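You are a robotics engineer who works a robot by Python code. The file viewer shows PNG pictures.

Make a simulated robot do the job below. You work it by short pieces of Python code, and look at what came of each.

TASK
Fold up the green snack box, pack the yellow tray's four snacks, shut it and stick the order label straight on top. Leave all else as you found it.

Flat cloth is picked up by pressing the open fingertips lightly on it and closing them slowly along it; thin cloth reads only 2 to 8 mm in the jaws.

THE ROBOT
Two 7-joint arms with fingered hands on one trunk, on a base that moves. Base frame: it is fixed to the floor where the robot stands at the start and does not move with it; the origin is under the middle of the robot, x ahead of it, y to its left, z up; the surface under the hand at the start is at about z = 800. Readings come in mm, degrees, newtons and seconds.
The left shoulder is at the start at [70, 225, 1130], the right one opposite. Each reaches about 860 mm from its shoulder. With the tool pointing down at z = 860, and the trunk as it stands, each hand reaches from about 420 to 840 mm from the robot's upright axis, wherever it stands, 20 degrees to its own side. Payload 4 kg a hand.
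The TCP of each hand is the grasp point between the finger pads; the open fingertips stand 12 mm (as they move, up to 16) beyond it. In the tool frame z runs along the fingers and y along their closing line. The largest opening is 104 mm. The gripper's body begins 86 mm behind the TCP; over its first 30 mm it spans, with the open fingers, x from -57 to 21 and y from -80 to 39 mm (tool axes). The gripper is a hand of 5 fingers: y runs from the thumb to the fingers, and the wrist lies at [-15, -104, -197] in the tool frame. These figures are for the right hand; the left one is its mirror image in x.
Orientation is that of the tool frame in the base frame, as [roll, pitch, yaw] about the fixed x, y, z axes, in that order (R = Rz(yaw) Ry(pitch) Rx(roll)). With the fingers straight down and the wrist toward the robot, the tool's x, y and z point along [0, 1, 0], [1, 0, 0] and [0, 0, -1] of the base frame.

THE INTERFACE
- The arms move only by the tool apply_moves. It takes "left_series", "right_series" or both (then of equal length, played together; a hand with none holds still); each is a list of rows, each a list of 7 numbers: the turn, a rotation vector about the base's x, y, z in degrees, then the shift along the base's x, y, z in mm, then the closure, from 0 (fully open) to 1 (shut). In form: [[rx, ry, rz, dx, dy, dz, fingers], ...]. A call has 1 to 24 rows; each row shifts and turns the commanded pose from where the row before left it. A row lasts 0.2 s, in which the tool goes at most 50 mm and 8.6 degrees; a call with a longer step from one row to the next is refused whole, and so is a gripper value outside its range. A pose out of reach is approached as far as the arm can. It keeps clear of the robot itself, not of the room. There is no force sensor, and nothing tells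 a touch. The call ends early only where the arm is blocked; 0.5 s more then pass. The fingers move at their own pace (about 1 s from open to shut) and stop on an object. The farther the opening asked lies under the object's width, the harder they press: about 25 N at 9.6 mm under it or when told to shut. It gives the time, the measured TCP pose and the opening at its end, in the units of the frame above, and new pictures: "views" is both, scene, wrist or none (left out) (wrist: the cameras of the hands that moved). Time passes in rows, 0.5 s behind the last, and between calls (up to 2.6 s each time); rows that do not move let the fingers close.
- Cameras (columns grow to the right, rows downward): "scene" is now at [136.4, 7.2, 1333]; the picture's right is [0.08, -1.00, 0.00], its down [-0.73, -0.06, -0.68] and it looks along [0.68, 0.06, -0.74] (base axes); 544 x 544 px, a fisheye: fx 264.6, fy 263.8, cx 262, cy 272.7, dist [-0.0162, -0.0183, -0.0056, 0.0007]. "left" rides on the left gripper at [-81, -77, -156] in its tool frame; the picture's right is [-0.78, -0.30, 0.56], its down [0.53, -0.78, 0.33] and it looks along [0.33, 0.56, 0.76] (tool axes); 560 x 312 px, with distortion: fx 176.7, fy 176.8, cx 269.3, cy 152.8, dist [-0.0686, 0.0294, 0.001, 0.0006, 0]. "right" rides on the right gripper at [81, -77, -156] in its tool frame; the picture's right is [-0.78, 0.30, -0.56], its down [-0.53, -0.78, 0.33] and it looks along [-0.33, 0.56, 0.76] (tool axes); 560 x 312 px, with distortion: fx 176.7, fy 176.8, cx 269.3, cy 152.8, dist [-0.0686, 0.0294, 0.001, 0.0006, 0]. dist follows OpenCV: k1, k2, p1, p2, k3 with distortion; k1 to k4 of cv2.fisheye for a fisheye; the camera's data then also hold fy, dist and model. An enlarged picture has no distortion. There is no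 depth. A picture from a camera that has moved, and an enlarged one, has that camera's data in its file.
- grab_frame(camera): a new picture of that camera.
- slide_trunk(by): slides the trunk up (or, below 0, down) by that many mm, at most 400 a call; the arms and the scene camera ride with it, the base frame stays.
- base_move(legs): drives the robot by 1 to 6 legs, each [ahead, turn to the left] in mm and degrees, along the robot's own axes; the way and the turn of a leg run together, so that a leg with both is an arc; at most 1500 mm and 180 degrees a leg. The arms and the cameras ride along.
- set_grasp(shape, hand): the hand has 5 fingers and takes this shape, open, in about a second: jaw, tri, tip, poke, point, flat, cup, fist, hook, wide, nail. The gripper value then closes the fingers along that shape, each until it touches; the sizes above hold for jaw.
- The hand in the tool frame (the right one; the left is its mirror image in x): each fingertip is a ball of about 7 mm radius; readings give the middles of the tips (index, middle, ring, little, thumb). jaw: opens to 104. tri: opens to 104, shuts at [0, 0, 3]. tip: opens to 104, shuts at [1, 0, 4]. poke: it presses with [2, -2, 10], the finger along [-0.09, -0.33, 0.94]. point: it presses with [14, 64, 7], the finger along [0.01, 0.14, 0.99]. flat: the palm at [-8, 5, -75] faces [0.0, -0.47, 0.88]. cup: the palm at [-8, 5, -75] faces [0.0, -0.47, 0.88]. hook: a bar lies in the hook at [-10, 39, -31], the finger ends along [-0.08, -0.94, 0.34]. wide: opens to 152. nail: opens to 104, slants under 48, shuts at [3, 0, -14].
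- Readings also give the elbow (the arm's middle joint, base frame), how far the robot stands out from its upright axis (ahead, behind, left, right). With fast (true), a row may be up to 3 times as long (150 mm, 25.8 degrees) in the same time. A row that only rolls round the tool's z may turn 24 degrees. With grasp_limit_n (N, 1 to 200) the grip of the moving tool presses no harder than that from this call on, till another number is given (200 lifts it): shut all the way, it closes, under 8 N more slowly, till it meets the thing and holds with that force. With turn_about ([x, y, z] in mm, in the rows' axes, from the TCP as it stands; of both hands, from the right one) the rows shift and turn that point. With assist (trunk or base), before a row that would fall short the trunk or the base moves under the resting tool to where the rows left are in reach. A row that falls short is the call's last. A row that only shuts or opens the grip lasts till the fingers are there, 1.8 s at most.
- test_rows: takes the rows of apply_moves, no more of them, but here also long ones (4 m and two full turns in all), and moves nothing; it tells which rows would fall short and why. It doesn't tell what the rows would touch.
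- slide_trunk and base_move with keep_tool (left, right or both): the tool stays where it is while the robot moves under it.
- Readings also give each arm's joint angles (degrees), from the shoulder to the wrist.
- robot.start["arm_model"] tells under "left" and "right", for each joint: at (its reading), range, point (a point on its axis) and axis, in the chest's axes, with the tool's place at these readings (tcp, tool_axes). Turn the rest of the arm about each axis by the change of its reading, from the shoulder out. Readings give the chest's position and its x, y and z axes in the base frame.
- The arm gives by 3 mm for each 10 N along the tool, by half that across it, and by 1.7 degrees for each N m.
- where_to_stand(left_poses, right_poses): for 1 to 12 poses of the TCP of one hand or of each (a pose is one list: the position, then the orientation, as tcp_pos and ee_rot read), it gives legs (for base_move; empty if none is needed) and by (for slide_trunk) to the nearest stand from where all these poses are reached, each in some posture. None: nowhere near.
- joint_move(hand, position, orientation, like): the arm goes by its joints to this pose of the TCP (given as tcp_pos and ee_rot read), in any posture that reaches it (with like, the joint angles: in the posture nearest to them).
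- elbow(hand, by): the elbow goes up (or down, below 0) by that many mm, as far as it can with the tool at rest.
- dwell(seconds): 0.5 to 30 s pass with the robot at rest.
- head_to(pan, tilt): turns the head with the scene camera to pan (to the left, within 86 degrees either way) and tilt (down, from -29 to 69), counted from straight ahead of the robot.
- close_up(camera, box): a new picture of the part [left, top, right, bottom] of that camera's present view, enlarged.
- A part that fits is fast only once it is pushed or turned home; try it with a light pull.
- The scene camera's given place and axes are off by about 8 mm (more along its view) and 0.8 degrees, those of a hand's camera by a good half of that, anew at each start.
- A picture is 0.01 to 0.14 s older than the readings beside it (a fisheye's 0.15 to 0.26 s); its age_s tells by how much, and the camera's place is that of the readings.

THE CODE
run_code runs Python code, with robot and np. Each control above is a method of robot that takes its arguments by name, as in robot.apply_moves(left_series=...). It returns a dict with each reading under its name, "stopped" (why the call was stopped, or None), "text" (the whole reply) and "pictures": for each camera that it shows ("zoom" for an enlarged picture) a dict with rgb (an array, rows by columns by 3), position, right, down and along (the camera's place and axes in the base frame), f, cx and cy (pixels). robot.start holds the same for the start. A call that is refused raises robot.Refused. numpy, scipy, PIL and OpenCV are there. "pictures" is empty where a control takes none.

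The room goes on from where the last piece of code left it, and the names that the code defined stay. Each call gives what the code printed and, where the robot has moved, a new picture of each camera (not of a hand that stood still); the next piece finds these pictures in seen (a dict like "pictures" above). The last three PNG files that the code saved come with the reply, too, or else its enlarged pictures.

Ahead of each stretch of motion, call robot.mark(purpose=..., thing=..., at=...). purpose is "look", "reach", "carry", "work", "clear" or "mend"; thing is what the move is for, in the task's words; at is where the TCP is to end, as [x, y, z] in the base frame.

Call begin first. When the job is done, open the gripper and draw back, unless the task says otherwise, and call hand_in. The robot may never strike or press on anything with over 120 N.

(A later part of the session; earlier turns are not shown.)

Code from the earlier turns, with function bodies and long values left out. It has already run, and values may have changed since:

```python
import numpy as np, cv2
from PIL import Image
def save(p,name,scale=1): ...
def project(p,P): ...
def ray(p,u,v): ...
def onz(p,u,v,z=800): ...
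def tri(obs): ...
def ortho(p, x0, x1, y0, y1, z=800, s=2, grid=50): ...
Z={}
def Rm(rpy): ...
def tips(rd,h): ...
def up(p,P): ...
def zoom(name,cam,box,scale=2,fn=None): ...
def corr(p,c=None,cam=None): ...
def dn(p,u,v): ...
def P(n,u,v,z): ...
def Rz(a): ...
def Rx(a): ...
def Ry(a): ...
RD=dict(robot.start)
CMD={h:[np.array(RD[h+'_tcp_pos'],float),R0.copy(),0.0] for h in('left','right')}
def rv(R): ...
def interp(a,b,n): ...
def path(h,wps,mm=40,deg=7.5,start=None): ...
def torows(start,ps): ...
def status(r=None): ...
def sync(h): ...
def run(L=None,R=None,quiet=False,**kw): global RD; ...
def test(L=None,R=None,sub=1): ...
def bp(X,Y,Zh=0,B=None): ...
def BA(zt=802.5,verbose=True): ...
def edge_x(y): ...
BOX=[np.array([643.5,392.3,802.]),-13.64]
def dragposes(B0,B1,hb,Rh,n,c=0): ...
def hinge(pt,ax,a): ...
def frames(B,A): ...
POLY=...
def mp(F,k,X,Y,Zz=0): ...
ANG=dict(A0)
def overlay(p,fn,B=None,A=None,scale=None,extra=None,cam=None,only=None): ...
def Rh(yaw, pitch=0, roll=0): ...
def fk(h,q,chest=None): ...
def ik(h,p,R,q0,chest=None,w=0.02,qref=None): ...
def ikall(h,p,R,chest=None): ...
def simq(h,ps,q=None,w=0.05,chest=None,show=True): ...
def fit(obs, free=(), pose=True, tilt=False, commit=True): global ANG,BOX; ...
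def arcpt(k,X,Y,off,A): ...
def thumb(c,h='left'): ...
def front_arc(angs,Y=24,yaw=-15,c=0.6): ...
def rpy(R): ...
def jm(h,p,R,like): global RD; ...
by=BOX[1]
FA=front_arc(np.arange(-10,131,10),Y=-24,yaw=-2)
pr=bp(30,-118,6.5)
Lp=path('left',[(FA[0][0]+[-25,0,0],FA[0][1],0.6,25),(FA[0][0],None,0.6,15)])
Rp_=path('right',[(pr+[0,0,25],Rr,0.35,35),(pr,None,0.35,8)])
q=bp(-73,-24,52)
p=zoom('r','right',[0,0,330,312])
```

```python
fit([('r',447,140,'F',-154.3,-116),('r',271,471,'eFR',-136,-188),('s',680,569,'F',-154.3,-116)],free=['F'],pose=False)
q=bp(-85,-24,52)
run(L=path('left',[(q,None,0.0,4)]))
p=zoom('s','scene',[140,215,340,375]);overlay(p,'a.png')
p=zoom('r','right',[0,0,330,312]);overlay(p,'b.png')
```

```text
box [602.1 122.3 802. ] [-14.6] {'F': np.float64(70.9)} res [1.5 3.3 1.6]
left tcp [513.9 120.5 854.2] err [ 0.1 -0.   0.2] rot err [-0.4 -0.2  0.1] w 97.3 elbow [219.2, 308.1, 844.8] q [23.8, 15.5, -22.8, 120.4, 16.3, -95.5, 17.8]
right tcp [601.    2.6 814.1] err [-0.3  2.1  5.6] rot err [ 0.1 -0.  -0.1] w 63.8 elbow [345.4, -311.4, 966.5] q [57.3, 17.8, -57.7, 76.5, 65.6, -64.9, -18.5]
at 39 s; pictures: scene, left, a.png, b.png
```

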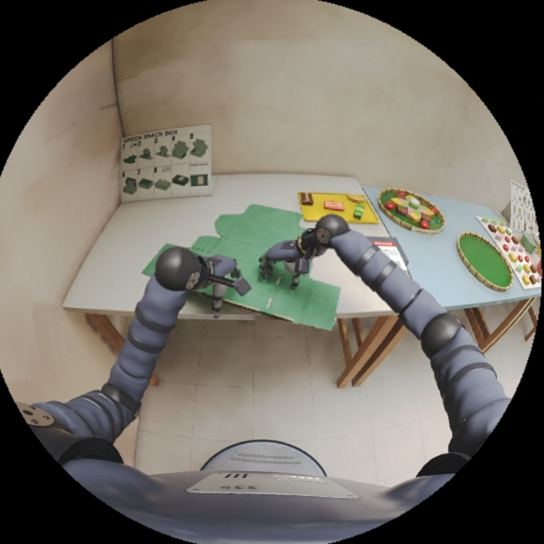

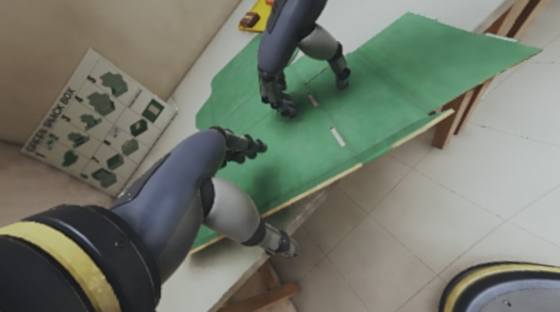

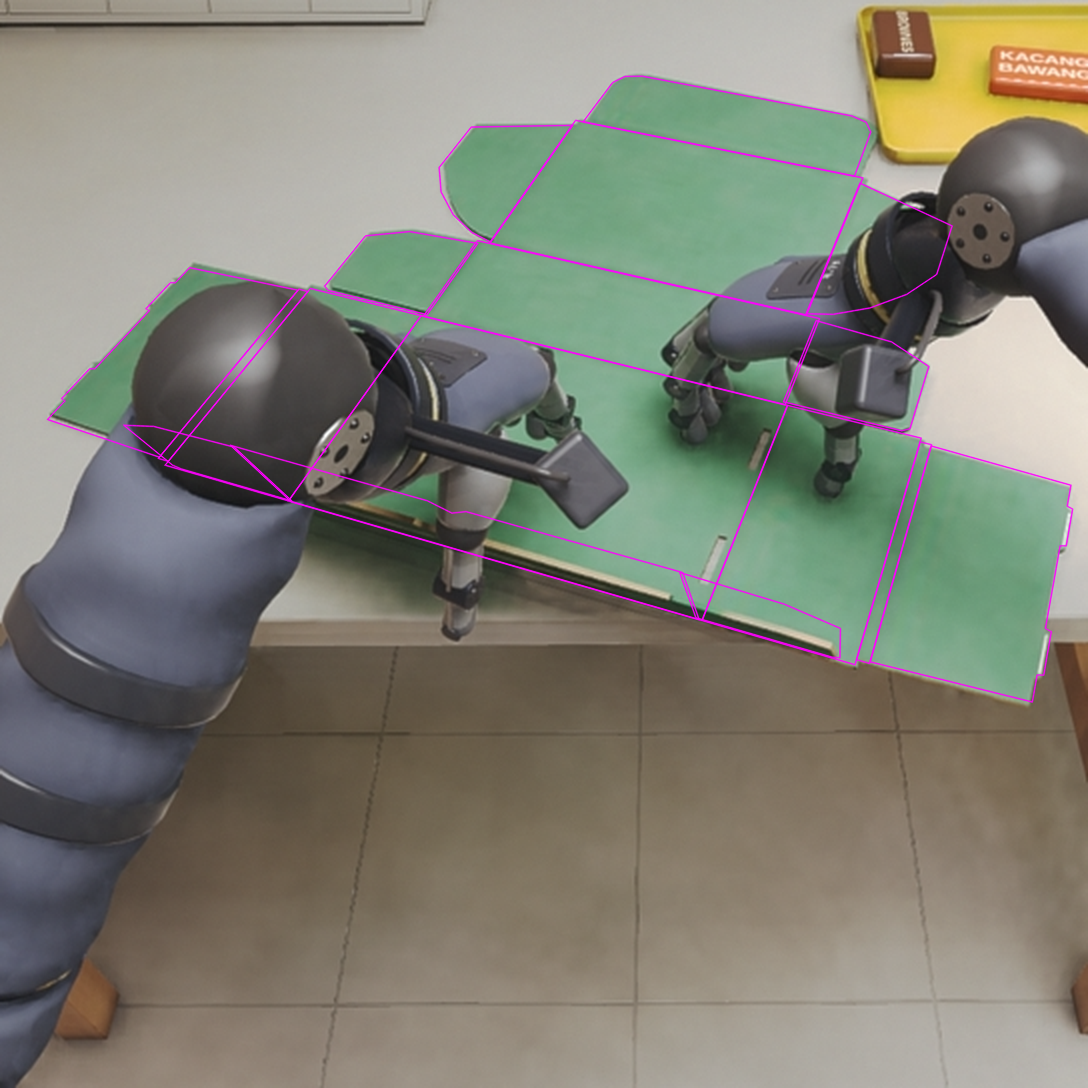

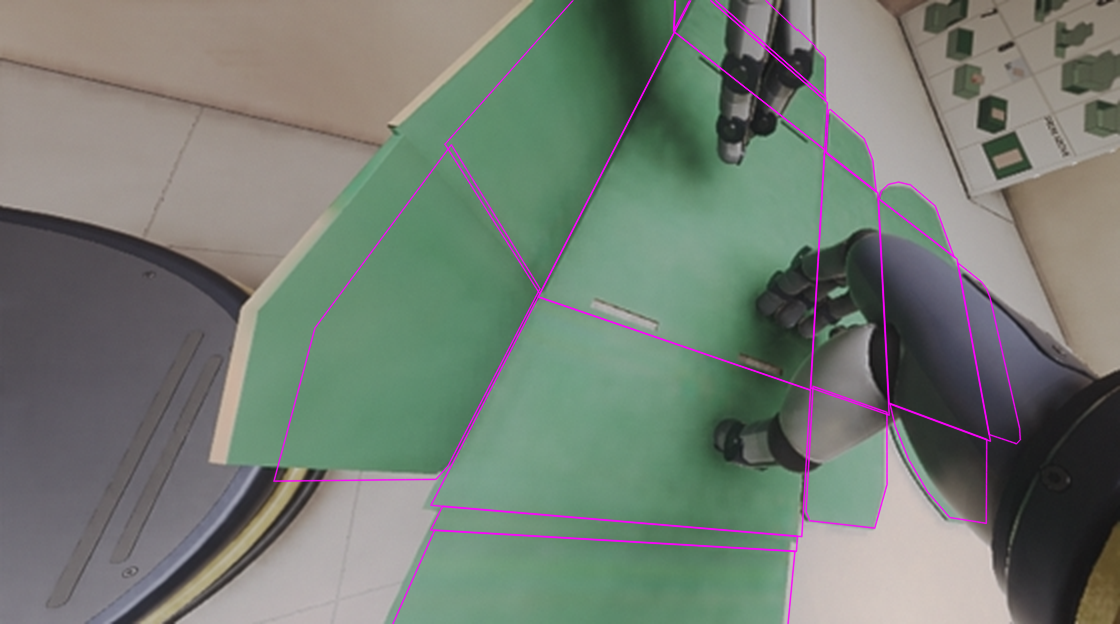

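```python
fit([('r',391,126,'F',-154.3,-116),('r',213,462,'eFR',-136,-188),('s',670,597,'F',-154.3,-116)],free=['F'],pose=False)
def front_arc2(angs,Y=0,r=56):
    out=[]
    for a in angs:
        c=np.interp(a,[50,90,130,175],[0.1,0.5,0.65,0.7]);pit=np.interp(a,[50,90,135,175],[8,8,10,12]); R=Rh(by,pit)
        t=arcpt('F',-78-r,np.interp(a,[50,70],[-15,Y]),-9.0,{'F':a}); out.append([t-R@thumb(c),R,c])
    return out
FA2=front_arc2(np.arange(50,176,12.5))
print([x[0].round() for x in FA2]); test(L=FA2)
robot.mark(purpose='work',thing='green snack box front wall',at=FA2[-1][0].round().tolist())
run(L=FA2[:9]+FA2[8:9]); ANG['F']=150
p=zoom('r','right',[0,0,330,312]);overlay(p,'b.png');print(RD['left_fingertips'])
```

```text
box [602.1 122.3 802. ] [-14.6] {'F': np.float64(61.6)} res [1.9 3.9 1.8]
[array([533., 125., 849.]), array([537., 133., 856.]), array([543., 138., 861.]), array([548., 136., 864.]), array([557., 134., 865.]), array([566., 131., 864.]), array([575., 129., 859.]), array([584., 127., 853.]), array([592., 125., 844.]), array([597., 123., 834.]), array([601., 122., 823.])]
every row is in reach
left fingertips at the last pose, as now bent (base frame): [[654.0, 102.0, 831.0], [660.0, 118.0, 831.0], [664.0, 134.0, 835.0], [661.0, 151.0, 853.0], [545.0, 137.0, 808.0]]
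left tcp [589.8 124.7 847.1] err [-1.8 -0.1  2.9] rot err [0.1 0.2 0.1] w 38.9 elbow [233.9, 301.6, 853.0] q [27.3, 14.9, -21.9, 108.0, 15.7, -80.3, 13.8]
right tcp [601.2   1.6 814. ] err [-0.1  1.1  5.5] rot err [ 0.  -0.1 -0.1] w 63.6 elbow [345.4, -311.4, 966.5] q [57.3, 17.8, -57.7, 76.4, 65.6, -64.8, -18.6]
[[-5.7, 24.2, 4.2], [11.0, 24.5, 4.5], [27.8, 23.8, -0.5], [43.1, 27.2, -12.4], [1.7, -31.2, 2.4]]
at 44 s; pictures: scene, left, b.png
```

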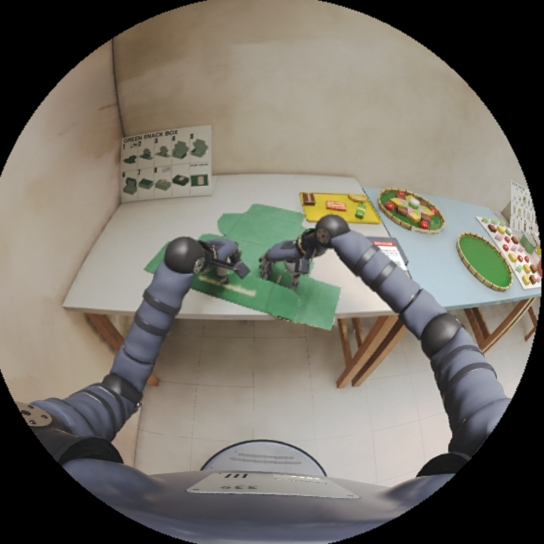

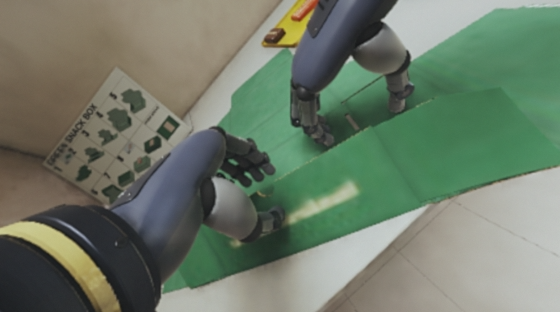

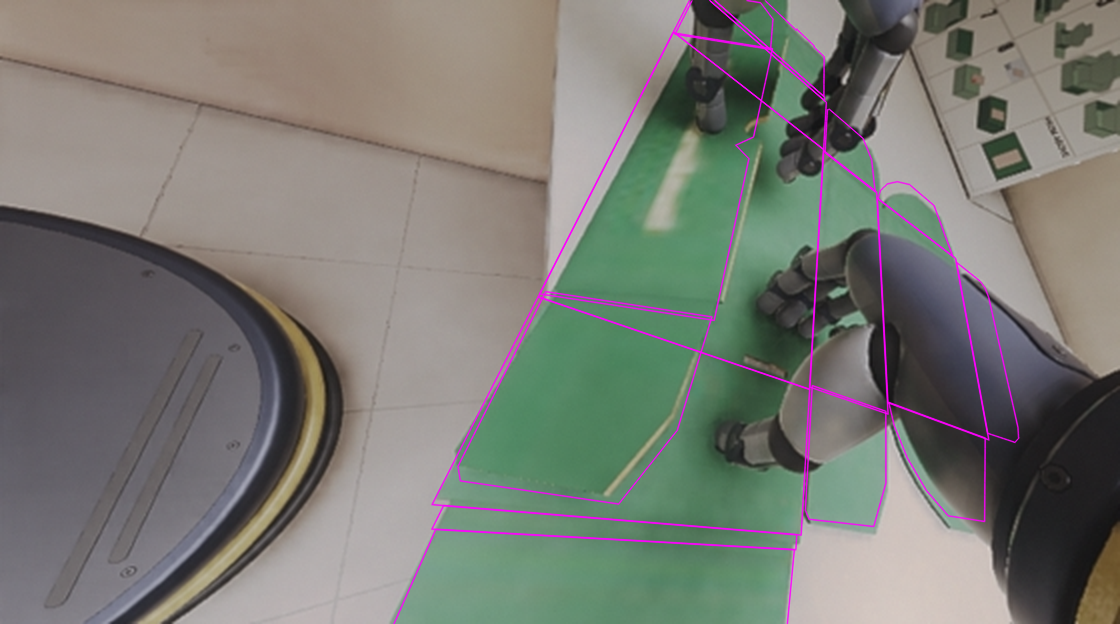

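```python
p=zoom('s','scene',[135,180,355,340]);overlay(p,'a.png')
p=zoom('t','scene',[275,175,385,250]);overlay(p,'c.png')
a=ortho(corr(Z['S5']),850,1120,-380,30,z=808,s=2);b=ortho(corr(p),850,1120,-380,30,z=808,s=2)
Image.fromarray(np.vstack([a,b])).save('b.png')
```

```text
at 44 s; pictures: a.png, c.png, b.png
```

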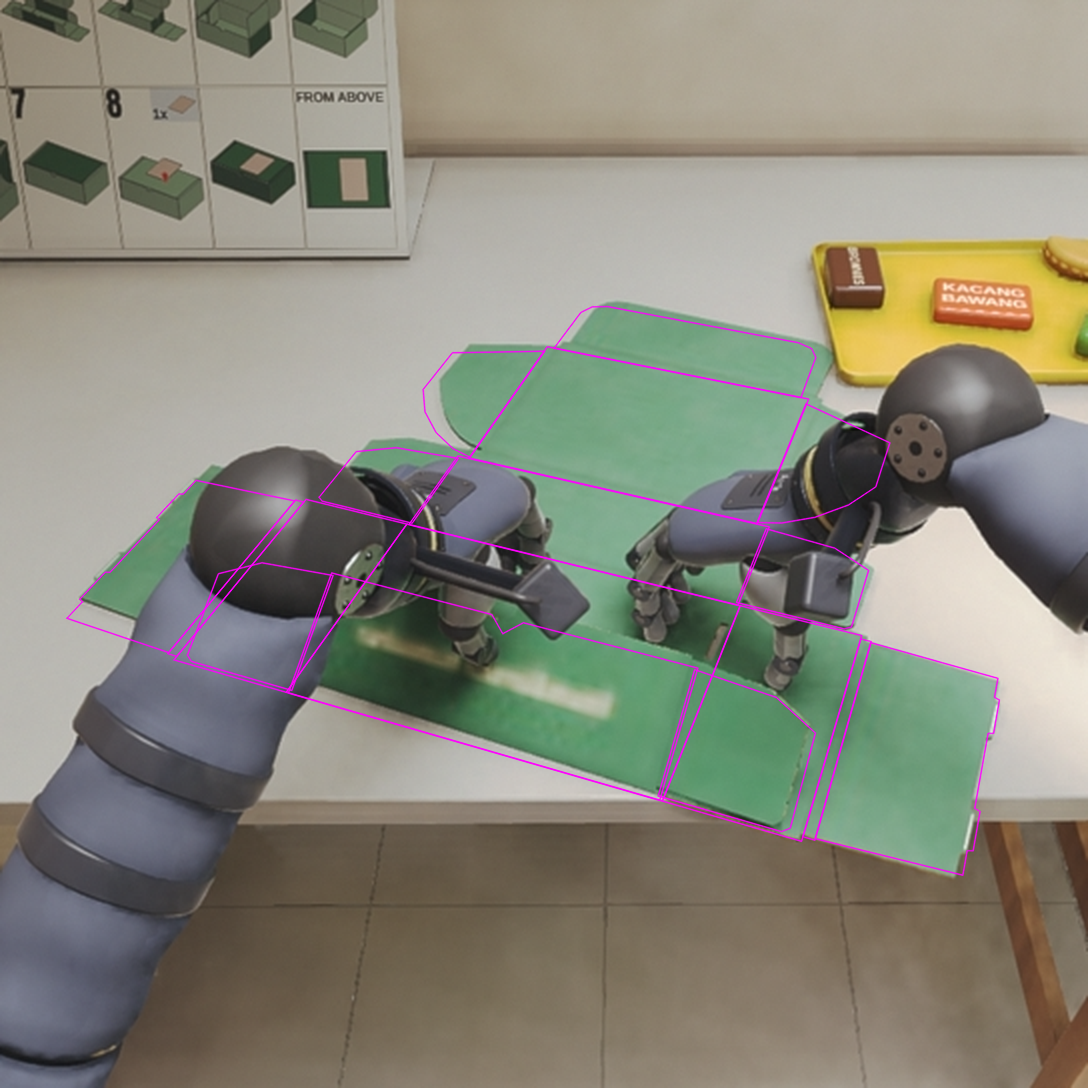

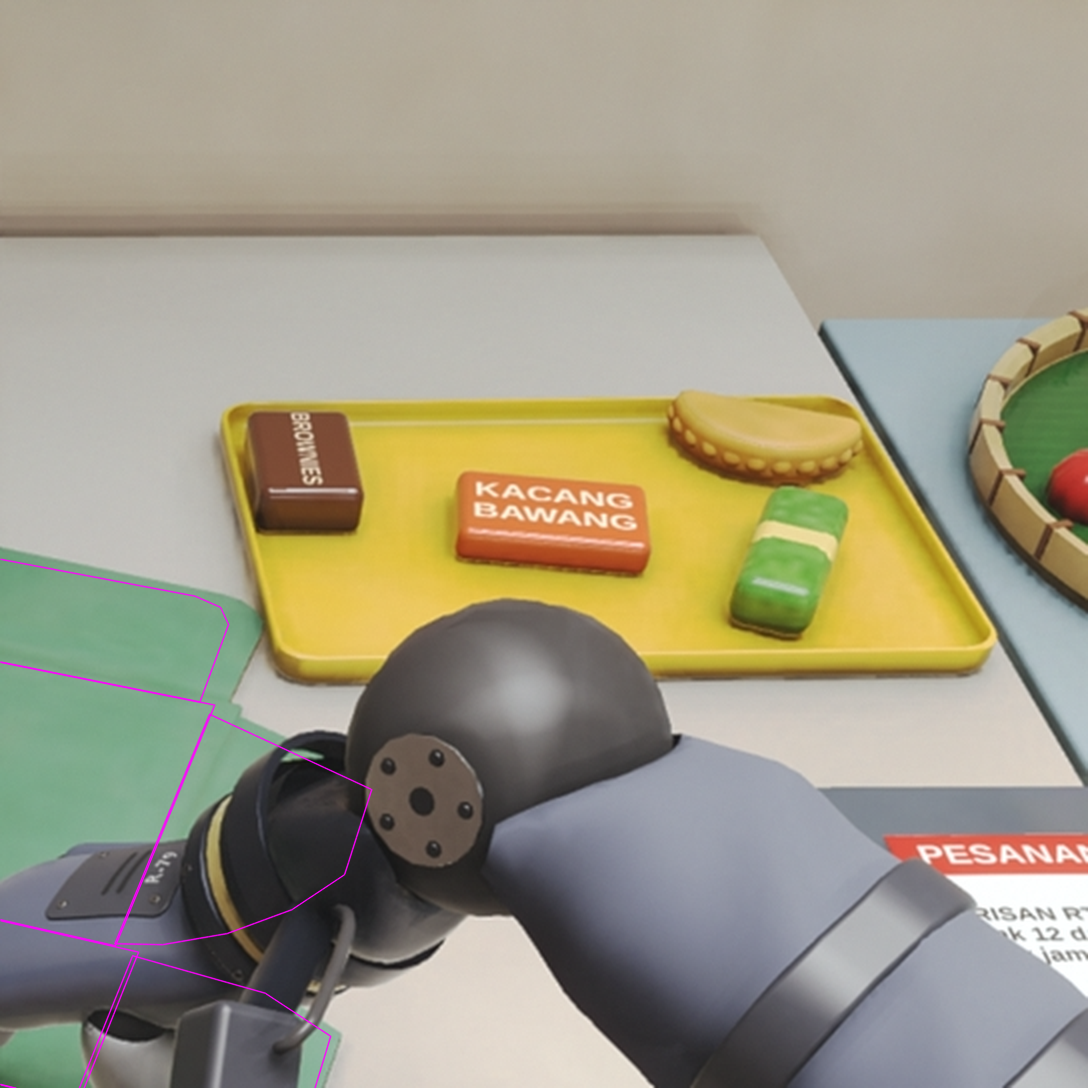

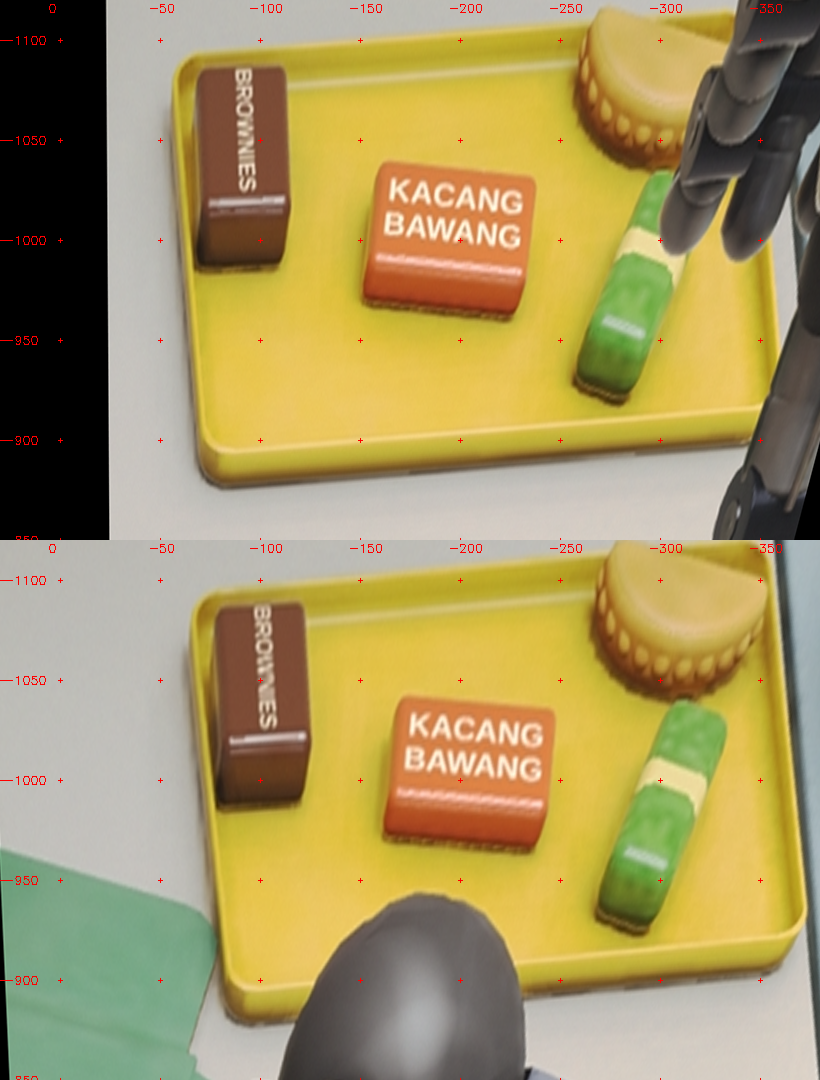

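```python
fit([('s',79,598,'IL',-70.5,279.5),('s',210,465,'IL',70.5,279.5),('s',957,877,'IR',-70.5,-279.5),('s',995,679,'IR',70.5,-279.5),('s',471,345,'dL',272,176),('s',559,342,'lid',304.5,107.5),('r',720,302,'F',-154.3,-116),('r',604,495,'eFR',-136,-188),('r',672,414,'eFR',-149.5,-162.5),('r',547,294,'base',-78,-117.5)],free=['F'])
by=BOX[1]
q=bp(-85,-24,52)
run(L=path('left',[(bp(-50,-5,62),Rh(by,8),0.55,14),(q,Rh(by,6),0.1,14)]));ANG['F']=68
p=zoom('r','right',[0,0,330,312]);overlay(p,'b.png')
```

```text
box [609.3 121.6 802. ] [-16.6] {'F': np.float64(137.5)} res [0.5 1.  1.4 2.7 2.6 2.7 1.9 1.3 1.  1.8]
left tcp [521.6 122.6 854.8] err [ 0.6 -0.2  0.8] rot err [-0.1  0.  -0. ] w 90.5 elbow [210.6, 312.4, 842.9] q [23.0, 16.9, -22.4, 120.6, 17.5, -91.2, 16.1]
right tcp [601.7   1.8 814.1] err [0.4 1.3 5.6] rot err [ 0.2 -0.3  0. ] w 64.3 elbow [345.4, -311.4, 966.5] q [57.2, 17.9, -57.7, 76.7, 65.7, -64.7, -18.6]
at 46 s; pictures: scene, left, b.png
```

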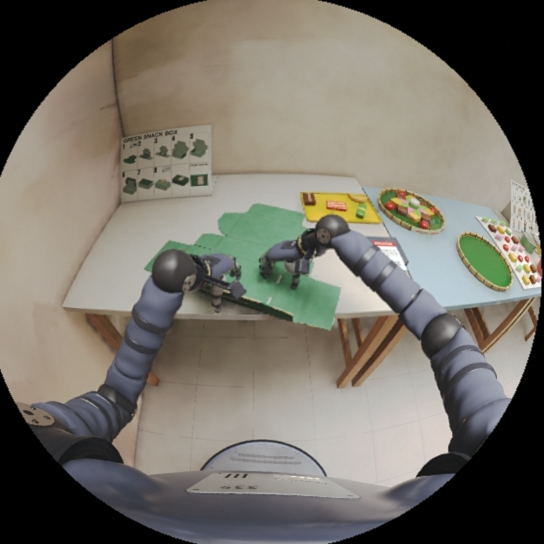

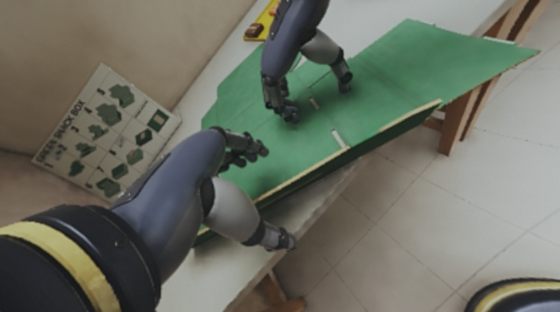

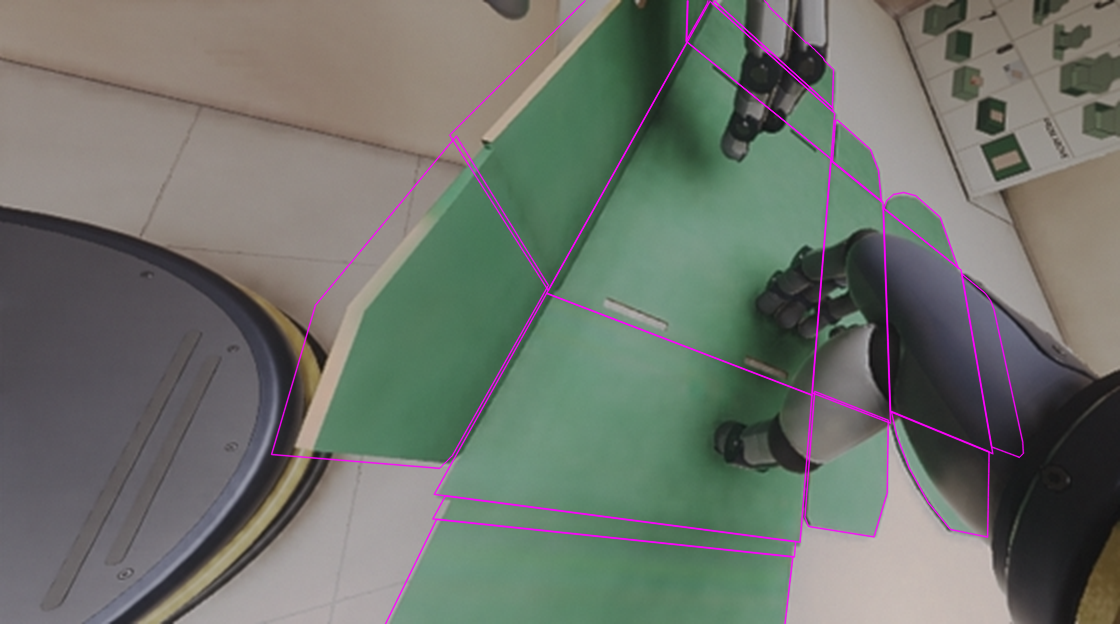

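```python
fit([('r',487,140,'F',-154.3,-116),('r',298,449,'eFR',-136,-188),('r',352,304,'eFR',-149.5,-162.5)],free=['F'],pose=False)
R_=Rm(robot.start['right_ee_rot']);p_=np.array(robot.start['right_tcp_pos'])
for k,a,b in[('iDIP',(574,67),(256,417)),('iPIP',(620,48),(292,318)),('iMCP',(762,20),(402,125)),('tIP',(455,481),(425,726)),('tMCP',(606,436),(524,515)),('tCMC',(835,275),(560,185)),('tnail',(426,570),(472,884)),('ttip',(425,537),(453,853))]:
    X,res=tri([(corr(Z['R2']),*dn(Z['R2'],*a)),(corr(Z['S3']),*dn(Z['S3'],*b))]);print(k,((X-p_)@R_).round(1),np.round(res,1))
p=zoom('l','left',[240,0,380,130],2,'a.png')
p=zoom('s','scene',[250,210,345,300],2,'b.png')
print(RD['right_fingertips'])
```

```text
box [609.3 121.6 802. ] [-16.6] {'F': np.float64(72.8)} res [3.5 3.5 2.7]
iDIP [ 14.   50.8 -12. ] [0.2 0.2]
iPIP [ 17.4  39.1 -38.6] [0.3 0.3]
iMCP [ 18.2  17.4 -83.7] [0.1 0.1]
tIP [  9.9 -53.2 -19.3] [0.1 0.1]
tMCP [  4.3 -44.1 -52.2] [0.3 0.3]
tCMC [ 11.2 -29.4 -97. ] [0.1 0.1]
tnail [ -1.4 -65.9   1.9] [0.1 0.1]
ttip [  1.6 -61.   -0.2] [0.7 0.7]
[[5.6, 39.5, 3.7], [-11.2, 40.0, 3.3], [-27.3, 41.8, 0.0], [-41.5, 40.0, -12.0], [-0.7, -41.4, 3.2]]
at 46 s; pictures: a.png, b.png
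```

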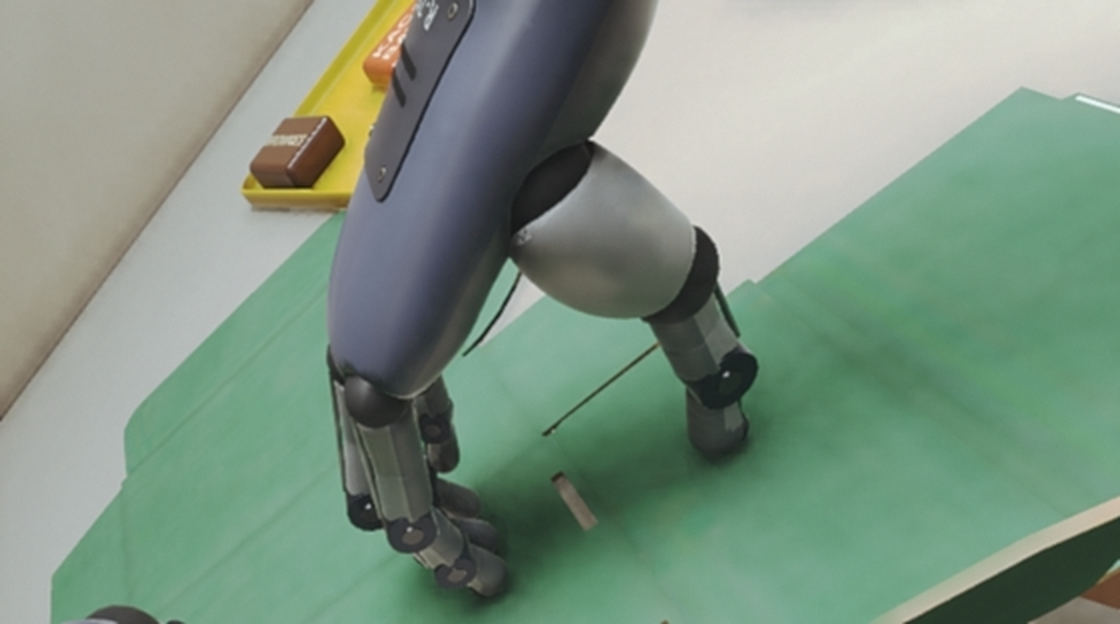

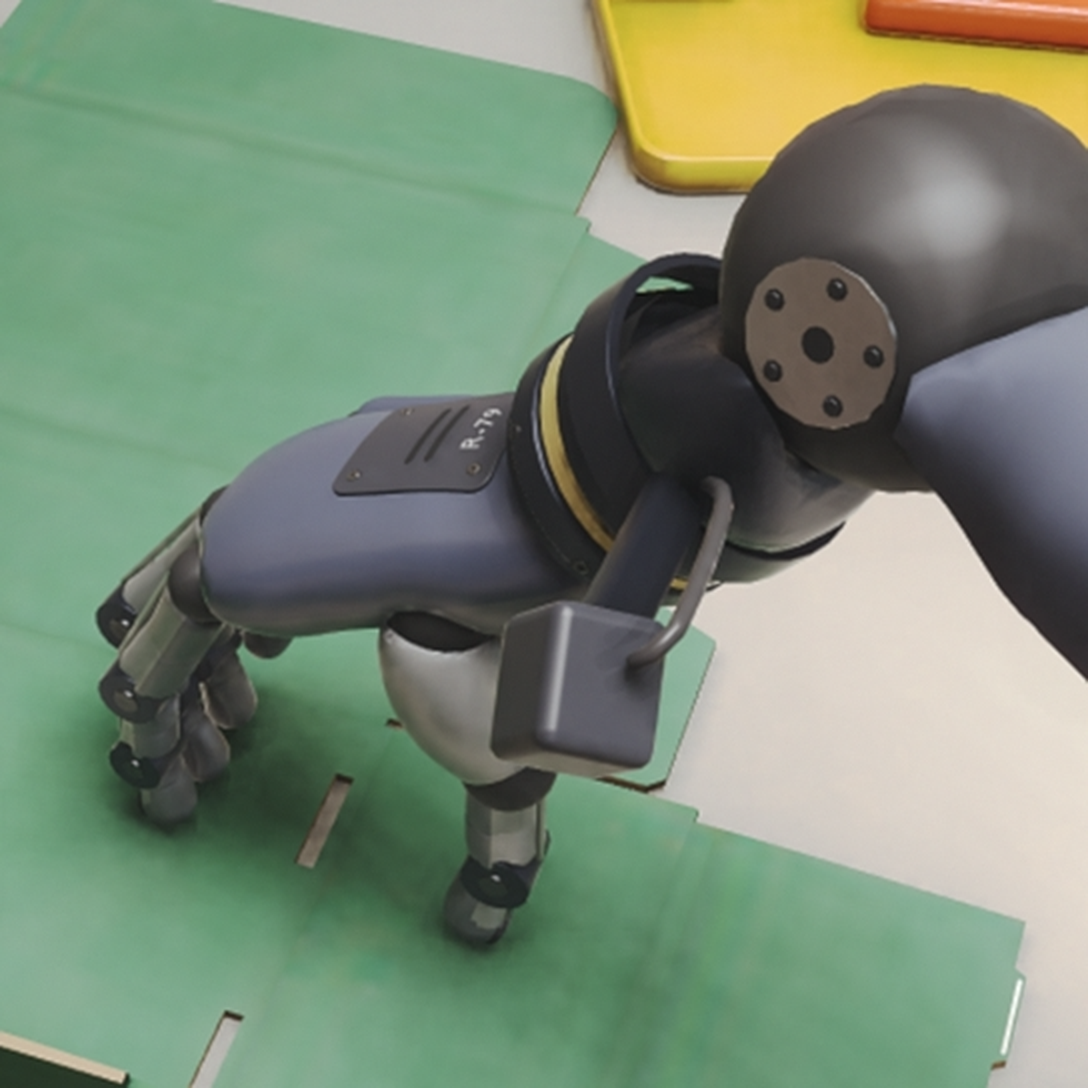

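```python
R_=Rm(RD['right_ee_rot']);p_=np.array(RD['right_tcp_pos'])
for k,a,b in[('iDIP',(456,577),(135,767)),('iPIP',(411,537),(122,700)),('iMCP',(375,398),(200,566)),('mPIP',(364,511),(113,628)),('tIP',(733,375),(496,885)),('tMCP',(680,275),(510,770)),('tCMC',(560,195),(445,625)),('itip',(487,577),(170,800)),('ttip',(717,430),(473,915))]:
    X,res=tri([(corr(Z['l']),*dn(Z['l'],*a)),(corr(Z['s']),*dn(Z['s'],*b))]);print(k,((X-p_)@R_).round(1),np.round(res,1))
def two(a,t,l1,l2,sgn):
    d=t-a;D=np.linalg.norm(d);D=min(D,l1+l2-1e-3);u=d/np.linalg.norm(d)
    n=np.array([0,1.,0])*sgn;n=n-u*(n@u);n/=np.linalg.norm(n)
    x=(l1*l1-l2*l2+D*D)/(2*D);return a+u*x+n*np.sqrt(max(l1*l1-x*x,0)),n
def handcaps(c,h):
    w=7+52*(1-c);C=[]
    for nm,m,t,l1,l2 in[('i',(13,17,-84),(6,w,3.5),49,47.5),('m',(-7,23,-82),(-11,w,3.8),53,50),('r',(-27,18,-85),(-28,w+1,0),50,48),('l',(-45,10,-90),(-43,w,-12-7*max(0,1-c/0.3)),44,43)]:
        m=np.array(m,float);t=np.array(t,float);pp,n=two(m,t,l1,l2,1)
        bend=np.linalg.norm(pp-(m+t)/2);dp=pp+(t-pp)*0.6+n*min(4,bend*0.15)
        C+=[(nm+'1',m,pp,9),(nm+'2',pp,dp,8),(nm+'3',dp,t,7.2)]
    cm=np.array([8,-29,-97.]);t=np.array([0,-w,2.5])
    mc=np.array([3,np.interp(c,[0,.35,1],[-44,-44,-30]),-52]);ip=np.array([1,np.interp(c,[0,.35,1],[-53,-47,-20]),np.interp(c,[0,1],[-19,-17])])
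    C+=[('t0',cm*0.8+mc*0.2,cm*0.3+mc*0.7,16),('t1',mc,ip,9.5),('t2',ip,t,7.8)]
    for x in(8,-15,-40): C.append(('palm',np.array([x,8,-92.]),np.array([-15+(x+15)*0.6,-45,-128.]),15))
    C+=[('flange',np.array([-15,-62,-141.]),np.array([-15,-75,-158.]),36),('wrist',np.array([-15,-95,-185.]),np.array([-15,-104,-197.]),42),('cam',np.array([81,-77,-156.]),np.array([86,-86,-168.]),19),('camarm',np.array([15,-80,-165.]),np.array([75,-85,-168.]),8)]
    if h=='left': C=[(n,a*[-1,1,1],b*[-1,1,1],r) for n,a,b,r in C]
    return C
def handpts(h,pose):
    p,R,c=pose[:3];N=[];Q=[];Rr=[]
    for n,a,b,r in handcaps(c,h):
        k=max(2,int(np.linalg.norm(b-a)/5)+1)
        for t in np.linspace(0,1,k): N.append(n);Q.append(p+R@(a+(b-a)*t));Rr.append(r)
    return np.array(N),np.array(Q),np.array(Rr)
from matplotlib.path import Path as MPath
def pdist(k,T,Q):
    L=(Q-T[:3,3])@T[:3,:3];V=np.array(POLY[k],float);ins=MPath(V).contains_points(L[:,:2])
    A=V;Bv=np.roll(V,-1,0);d=Bv-A
    t=np.clip(np.einsum('ijk,jk->ij',L[:,None,:2]-A[None],d)/np.sum(d*d,1),0,1)
    e=np.linalg.norm(L[:,None,:2]-(A[None]+t[...,None]*d[None]),axis=2).min(1)
    zz=L[:,2]+0.8
    return np.where(ins,np.abs(zz),np.hypot(e,zz))-0.8,zz,ins
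def clear(h,pose,A=None,B=None,thr=6,skip=()):
    a=dict(ANG);a.update(A or {});F=frames(B or BOX,a);N,Q,r=handpts(h,pose);out=[]
    for k in POLY:
        if k in skip: continue
        d,zz,ins=pdist(k,F[k],Q);d=d-r
        if d.min()<thr:
            parts={}
            for i in np.where(d<thr)[0]:
                if N[i] not in parts or d[i]<parts[N[i]][0]: parts[N[i]]=(d[i],zz[i])
            out.append(k+':'+','.join('%s%s%.0f'%(n,'(in)' if v[1]>0 else '(out)',v[0]) for n,v in sorted(parts.items(),key=lambda x:x[1][0])[:4]))
    on=Q[:,0]+r*0.5>edge_x(Q[:,1]);d=np.where(on,Q[:,2]-r-800.5,99)
    if d.min()<thr: out.append('TABLE:%s %.0f'%(N[d.argmin()],d.min()))
    return ' | '.join(out)
def hh(pl,pr_):
    N1,Q1,r1=handpts('left',pl);N2,Q2,r2=handpts('right',pr_)
    D=np.linalg.norm(Q1[:,None]-Q2[None],axis=2)-r1[:,None]-r2[None];i,j=np.unravel_index(D.argmin(),D.shape);return '%s-%s %.0f'%(N1[i],N2[j],D.min())
def meas(h): return [np.array(RD[h+'_tcp_pos']),Rm(RD[h+'_ee_rot']),CMD[h][2]]
def drawhand(p,fn,h,pose):
    s=p.get('scale',1);q=corr(p);im=np.array(Image.fromarray(p['rgb']).resize((int(p['rgb'].shape[1]*s),int(p['rgb'].shape[0]*s)),Image.LANCZOS))
    for n,a,b,r in handcaps(pose[2],h):
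        for x in(a,b):
            X=pose[0]+pose[1]@x;dd=(X-q['position'])@q['along']
            if dd>20: cv2.circle(im,tuple(up(q,X).astype(int)),int(r/dd*q['f']*s),(255,0,0),1)
    Image.fromarray(im).save(fn)
drawhand(Z['l'],'a.png','right',meas('right'));drawhand(Z['s'],'b.png','right',meas('right'))
print(clear('right',meas('right')),hh(meas('left'),meas('right')))
```

```text
iDIP [11.7 46.9 -9. ] [0.7 0.7]
iPIP [ 20.8  45.  -41.4] [0.5 0.5]
iMCP [  5.1  32.7 -76.3] [0.8 0.8]
mPIP [  8.2  55.2 -48.9] [0.6 0.6]
tIP [  9.  -48.1 -20.8] [1.1 1.1]
tMCP [  4.  -45.6 -53.5] [0.9 0.9]
tCMC [  8.3 -28.6 -92.1] [0.2 0.2]
itip [ 4.5 41.4  5.9] [1.2 1.2]
ttip [  0.3 -40.2   3.2] [1.5 1.5]
Traceback (most recent call last):
  File "code42", line 28, in <module>
    from matplotlib.path import Path as MPath
ModuleNotFoundError: No module named 'matplotlib'
at 46 s; pictures: none, as the robot has not moved
```

```python
def inpoly(V,P_):
    x,y=P_[:,0:1],P_[:,1:2];A=V;Bv=np.roll(V,-1,0)
    c=((A[:,1]>y)!=(Bv[:,1]>y))&(x<(Bv[:,0]-A[:,0])*(y-A[:,1])/(Bv[:,1]-A[:,1]+1e-12)+A[:,0])
    return c.sum(1)%2==1
def pdist(k,T,Q):
    L=(Q-T[:3,3])@T[:3,:3];V=np.array(POLY[k],float);ins=inpoly(V,L[:,:2])
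    A=V;Bv=np.roll(V,-1,0);d=Bv-A
    t=np.clip(np.einsum('ijk,jk->ij',L[:,None,:2]-A[None],d)/np.sum(d*d,1),0,1)
    e=np.linalg.norm(L[:,None,:2]-(A[None]+t[...,None]*d[None]),axis=2).min(1)
    zz=L[:,2]+0.8
    return np.where(ins,np.abs(zz),np.hypot(e,zz))-0.8,zz,ins
def clear(h,pose,A=None,B=None,thr=6,skip=()):
    a=dict(ANG);a.update(A or {});F=frames(B or BOX,a);N,Q,r=handpts(h,pose);out=[]
    for k in POLY:
        if k in skip: continue
        d,zz,ins=pdist(k,F[k],Q);d=d-r
        if d.min()<thr:
            parts={}
            for i in np.where(d<thr)[0]:
                if N[i] not in parts or d[i]<parts[N[i]][0]: parts[N[i]]=(d[i],zz[i])
            out.append(k+':'+','.join('%s%s%.0f'%(n,'(in)' if v[1]>0 else '(out)',v[0]) for n,v in sorted(parts.items(),key=lambda x:x[1][0])[:4]))
    on=Q[:,0]+r*0.5>edge_x(Q[:,1]);d=np.where(on,Q[:,2]-r-800.5,99)
    if d.min()<thr: out.append('TABLE:%s %.0f'%(N[d.argmin()],d.min()))
    return ' | '.join(out)
def hh(pl,pr_):
    N1,Q1,r1=handpts('left',pl);N2,Q2,r2=handpts('right',pr_)
    D=np.linalg.norm(Q1[:,None]-Q2[None],axis=2)-r1[:,None]-r2[None];i,j=np.unravel_index(D.argmin(),D.shape);return '%s-%s %.0f'%(N1[i],N2[j],D.min())
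def meas(h): return [np.array(RD[h+'_tcp_pos']),Rm(RD[h+'_ee_rot']),CMD[h][2]]
def drawhand(p,fn,h,pose):
    s=p.get('scale',1);q=corr(p);im=np.array(Image.fromarray(p['rgb']).resize((int(p['rgb'].shape[1]*s),int(p['rgb'].shape[0]*s)),Image.LANCZOS))
    for n,a,b,r in handcaps(pose[2],h):
        for x in(a,b):
            X=pose[0]+pose[1]@x;dd=(X-q['position'])@q['along']
            if dd>20: cv2.circle(im,tuple(up(q,X).astype(int)),int(r/dd*q['f']*s),(255,0,0),1)
    Image.fromarray(im).save(fn)
drawhand(Z['l'],'a.png','right',meas('right'));drawhand(Z['s'],'b.png','right',meas('right'))
print(clear('right',meas('right')),hh(meas('left'),meas('right')))
```

```text
base:m3(in)1,i3(in)2,r3(in)5 | SR:t2(in)2 | TABLE:m3 3 i3-i1 53
at 46 s; pictures: a.png, b.png
```

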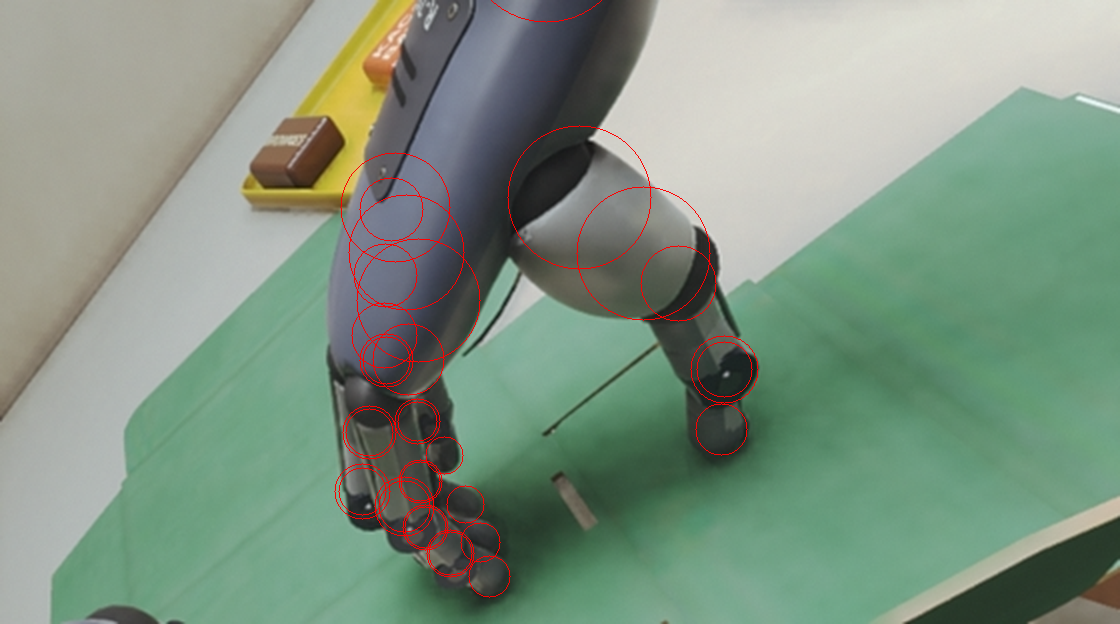

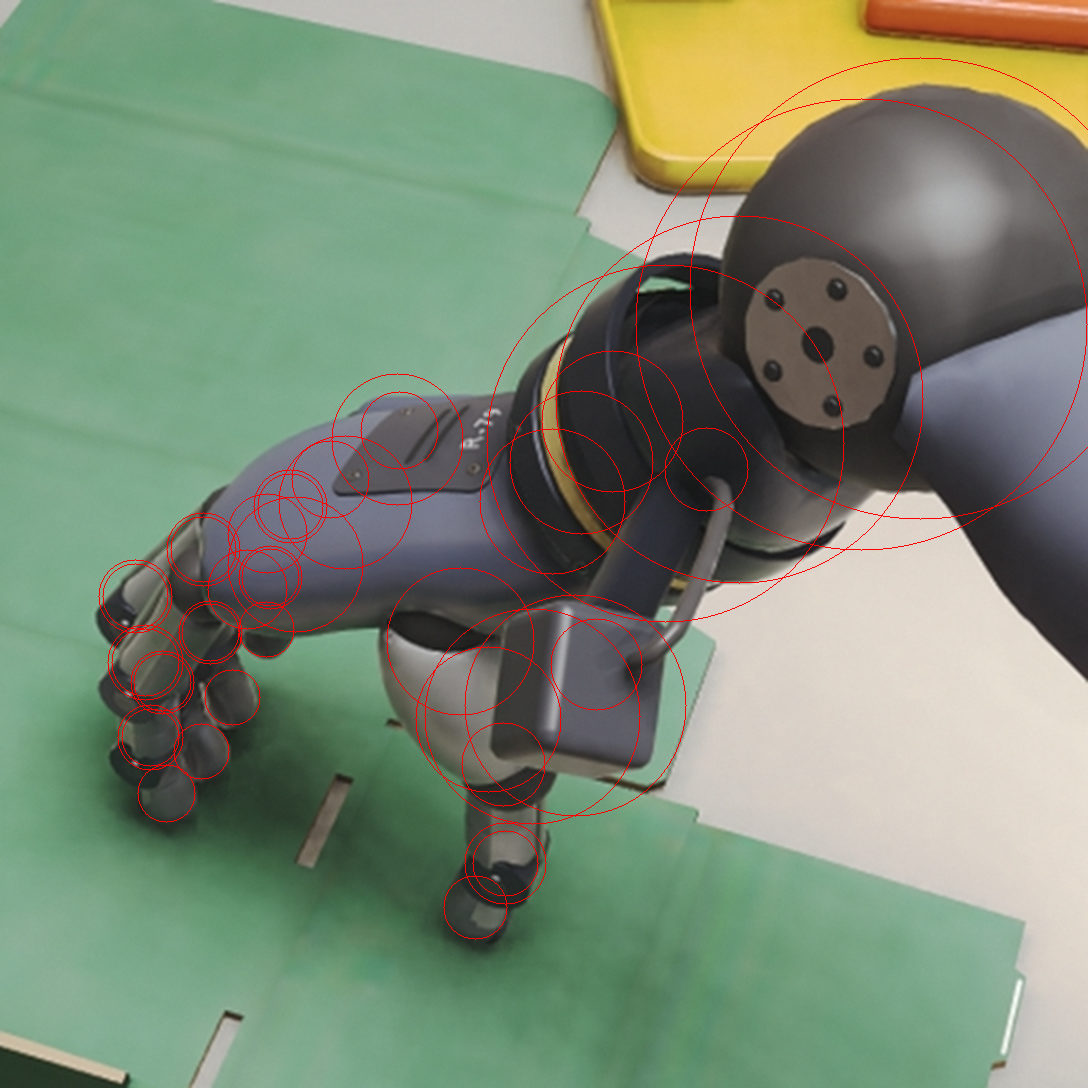

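```python
def handcaps(c,h):
    w=7+52*(1-c);C=[]
    for nm,m,t,l1,l2 in[('i',(11,np.interp(c,[0,.35],[22,29]),-80),(6,w,3.5),43,48.5),('m',(-7,31,-77),(-11,w,3.8),44,50),('r',(-26,26,-80),(-28,w+1,0),42,48),('l',(-44,17,-86),(-43,w,-12-7*max(0,1-c/0.3)),38,43)]:
        m=np.array(m,float);t=np.array(t,float);pp,n=two(m,t,l1,l2,1)
        bend=np.linalg.norm(pp-(m+t)/2);dp=pp+(t-pp)*0.62+n*min(4,bend*0.15)
        C+=[(nm+'1',m,pp,9),(nm+'2',pp,dp,8),(nm+'3',dp,t,7.2)]
    cm=np.array([8,-29,-97.]);t=np.array([0,-w,2.5])
    mc=np.array([3,np.interp(c,[0,.35,1],[-44,-45,-32]),-53]);ip=np.array([1,np.interp(c,[0,.35,1],[-53,-48,-21]),np.interp(c,[0,1],[-19,-17])])
    C+=[('t0',cm*0.85+mc*0.15,cm*0.42+mc*0.58,16),('t1',mc,ip,9.5),('t2',ip,t,7.6)]
    for x in(7,-15,-38): C.append(('palm',np.array([x,15,-88.]),np.array([-15+(x+15)*0.7,-45,-128.]),15))
    C+=[('flange',np.array([-15,-68,-149.]),np.array([-15,-77,-161.]),34),('wrist',np.array([-15,-98,-189.]),np.array([-15,-104,-197.]),37),('cam',np.array([81,-77,-156.]),np.array([86,-86,-168.]),19),('camarm',np.array([15,-80,-165.]),np.array([75,-85,-168.]),8)]
    if h=='left': C=[(n,a*[-1,1,1],b*[-1,1,1],r) for n,a,b,r in C]
    return C
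BOX[0][2]=803.
BT=[np.array([545.,105,803.]),2.0]
def mid(c,h='right'): return np.array([-11 if h=='right' else 11,7+52*(1-c),3.8])
def touch(h,pose,k,A,B,parts=None,gap=0):
    # shift along the panel normal until the hand just touches its outer face
    a=dict(ANG);a.update(A);F=frames(B,a);p=pose[0].copy()
    ks=k if isinstance(k,list) else [k];n=F[ks[0]][:3,2]
    N,Q,r=handpts(h,[p,pose[1],pose[2]]);best=-1e9
    for kk in ks:
        d,zz,ins=pdist(kk,F[kk],Q);m=ins&(zz<25)
        if parts: m&=np.array([x[0] in parts and x[:2]!='ca' and x!='palm' for x in N])
        if m.any(): best=max(best,(zz[m]+r[m]+0.8).max())
    return [p-n*(best+gap),pose[1],pose[2]] if best>-1e8 else pose
def back_arc(angs,B,c=0.0):
    out=[]
    for a in angs:
        rho=np.interp(a,[15,45,90,135],[0,15,48,68]);beta=np.interp(a,[15,60,90,135],[-4,0,8,20]);psi=np.interp(a,[15,90,135],[78,82,86]);r=np.interp(a,[15,90,135],[84,76,70])
        R=Rh(B[1]+psi,90-beta,180-rho);A=dict(ANG);A['B']=a
        t=mp(frames(B,A),'B',78+r,-94,-9)
        out.append(touch('right',[t-R@mid(c),R,c],['B','lid'],{'B':a},B,parts='imrl'))
    return out
angs=np.arange(15,136,10);BA_=back_arc(angs,BT)
Lh=[bp(-74,20,7,B=BT),Rh(BT[1],2),0.0]
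q=[40,30,-30,70,120,-30,60]
for a,x in zip(angs,BA_):
    q,e=ik('right',x[0],x[1],q,w=0.03)
    print(a,x[0].round(),q.round(),round(e,1),'|',clear('right',x,{'B':a},BT,thr=3),'||',hh(Lh,x))
print(clear('left',Lh,{'B':135},BT))
ikall('right',BA_[0][0],BA_[0][1])
```

```text
15 [721.   7. 866.] [ 65.   9. -54.  32. 107. -65. 100.] 0.0 | B:l3(out)-0,l2(out)2 | eBR:r1(out)-8,l2(in)-8,l1(in)-5,m1(out)-4 | dR:i1(out)-5,i2(out)-4 | TABLE:m1 -9 || i3-l3 174
25 [715.   9. 878.] [ 63.  14. -55.  43. 104. -60. 103.] 0.0 | B:l3(out)-0,l2(out)2 | eBR:l2(out)-8,r1(out)-8,l1(in)-4,l3(out)-3 | dR:i1(out)-3,i2(out)-0 || i3-l3 174
35 [708.  10. 889.] [ 62.  17. -56.  51. 101. -57. 106.] 0.0 | B:l3(out)-0,l2(out)2 | eBR:l2(in)-9,r1(in)-8,l3(out)-4,l1(in)-3 | dR:i1(out)-1 || i3-l3 173
45 [698.  12. 899.] [ 61.  20. -57.  59.  98. -53. 108.] 0.0 | B:l3(out)-0,l2(out)2 | eBR:r1(in)-9,l2(in)-8,l3(out)-4,l1(in)-2 | dR:i1(out)1 || i3-l3 171
55 [683.  14. 911.] [ 59.  24. -59.  69.  92. -48. 110.] 0.0 | B:l3(out)-2,l2(out)2 | eBR:r1(out)-9,l2(in)-8,l3(out)-6,r2(out)-2 | dR:i1(out)-1 || i3-l3 168
65 [667.  16. 918.] [ 59.  27. -60.  77.  85. -44. 113.] 0.0 | B:l3(out)-2 | eBR:r1(out)-9,l2(in)-8,l3(out)-6,r2(out)-1 | dR:i1(out)-2 || i3-l3 166
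75 [651.  19. 923.] [ 58.  30. -62.  84.  77. -41. 116.] 0.0 | B:l3(out)-1 | eBR:l2(in)-8,r1(out)-7,l3(out)-6,r2(out)-1 | dR:i1(out)-3,palm(in)-1 || palm-t2 152
85 [633.  21. 926.] [ 57.  32. -62.  91.  68. -39. 119.] 0.0 | B:l3(out)-0 | eBR:l2(in)-9,l3(out)-6,r1(out)-2,l1(in)-0 | dR:palm(in)-8,i1(out)-2,m1(out)3 || palm-t2 132
95 [604.  22. 926.] [ 54.  34. -62.  99.  58. -40. 123.] 0.0 | B:l3(in)-4,r2(out)-2,r3(out)-1 | eBR:r2(out)-6,r1(in)-5,l3(in)-4,r3(out)-1 | dR:palm(in)-9,i1(out)-8,m1(in)-2 || palm-t2 107
105 [588.  22. 923.] [ 53.  36. -63. 103.  53. -40. 123.] 0.0 | B:l3(in)-2,r2(out)-1,r3(out)-0 | eBR:r2(out)-4,l3(in)-4,r1(out)-1,r3(out)-0 | dR:palm(out)-16,m1(out)-5,i1(out)1,r1(in)2 || palm-t2 92
115 [571.  23. 918.] [ 52.  37. -64. 106.  48. -40. 122.] 0.0 | B:l3(in)-1,r2(out)-0,r3(out)0 | eBR:l3(in)-3,l2(in)-2,r2(out)-2,r3(out)0 | dR:palm(out)-12,t0(in)-6,r1(in)-1,m1(out)1 || palm-t2 78
125 [556.  23. 910.] [ 51.  38. -65. 109.  44. -40. 121.] 0.0 | B:l3(in)-0,r3(out)0,r2(out)1 | lid:t1(in)3 | eBR:l2(in)-5,l3(in)-4,r2(out)1,r3(out)1 | dR:t0(in)-16,palm(out)-13,r1(out)-3,t1(in)-1 || palm-t2 68
135 [543.  22. 900.] [ 50.  39. -66. 111.  39. -39. 119.] 0.0 | B:r3(out)0,l3(in)1 | lid:t1(in)-9,t2(in)-1 | eBR:l2(in)-7,l3(in)-7,r3(out)2,r2(out)3 | dR:t1(in)-10,palm(in)-7,t0(out)-4 || palm-t2 63
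base:m3(in)-2,i3(in)-2,r3(in)2 | F:t0(out)-3 | TABLE:m3 1
[ 59.   3. -21.  32.  75. -74. 100.] 0.0 [ 364. -232.  979.]
[  59.    3.  -21.   32. -105.   74.  -80.] 0.0 [ 364. -232.  979.]
[ 65.  10. -57.  32. -70.  64. -81.] 0.1 [ 373. -265. 1004.]
[ 68.  11. -70.  32. -57.  61. -82.] 0.1 [ 377. -271. 1017.]
[ 68.  11. -66.  32. 120. -61.  98.] 0.0 [ 376. -270. 1014.]
[ 59.   0. -12.  32.  66. -77.  99.] 0.0 [ 363. -221.  976.]
[ 71.  12. -79.  32. -47.  59. -84.] 0.0 [ 381. -274. 1028.]
at 46 s; pictures: none, as the robot has not moved
```

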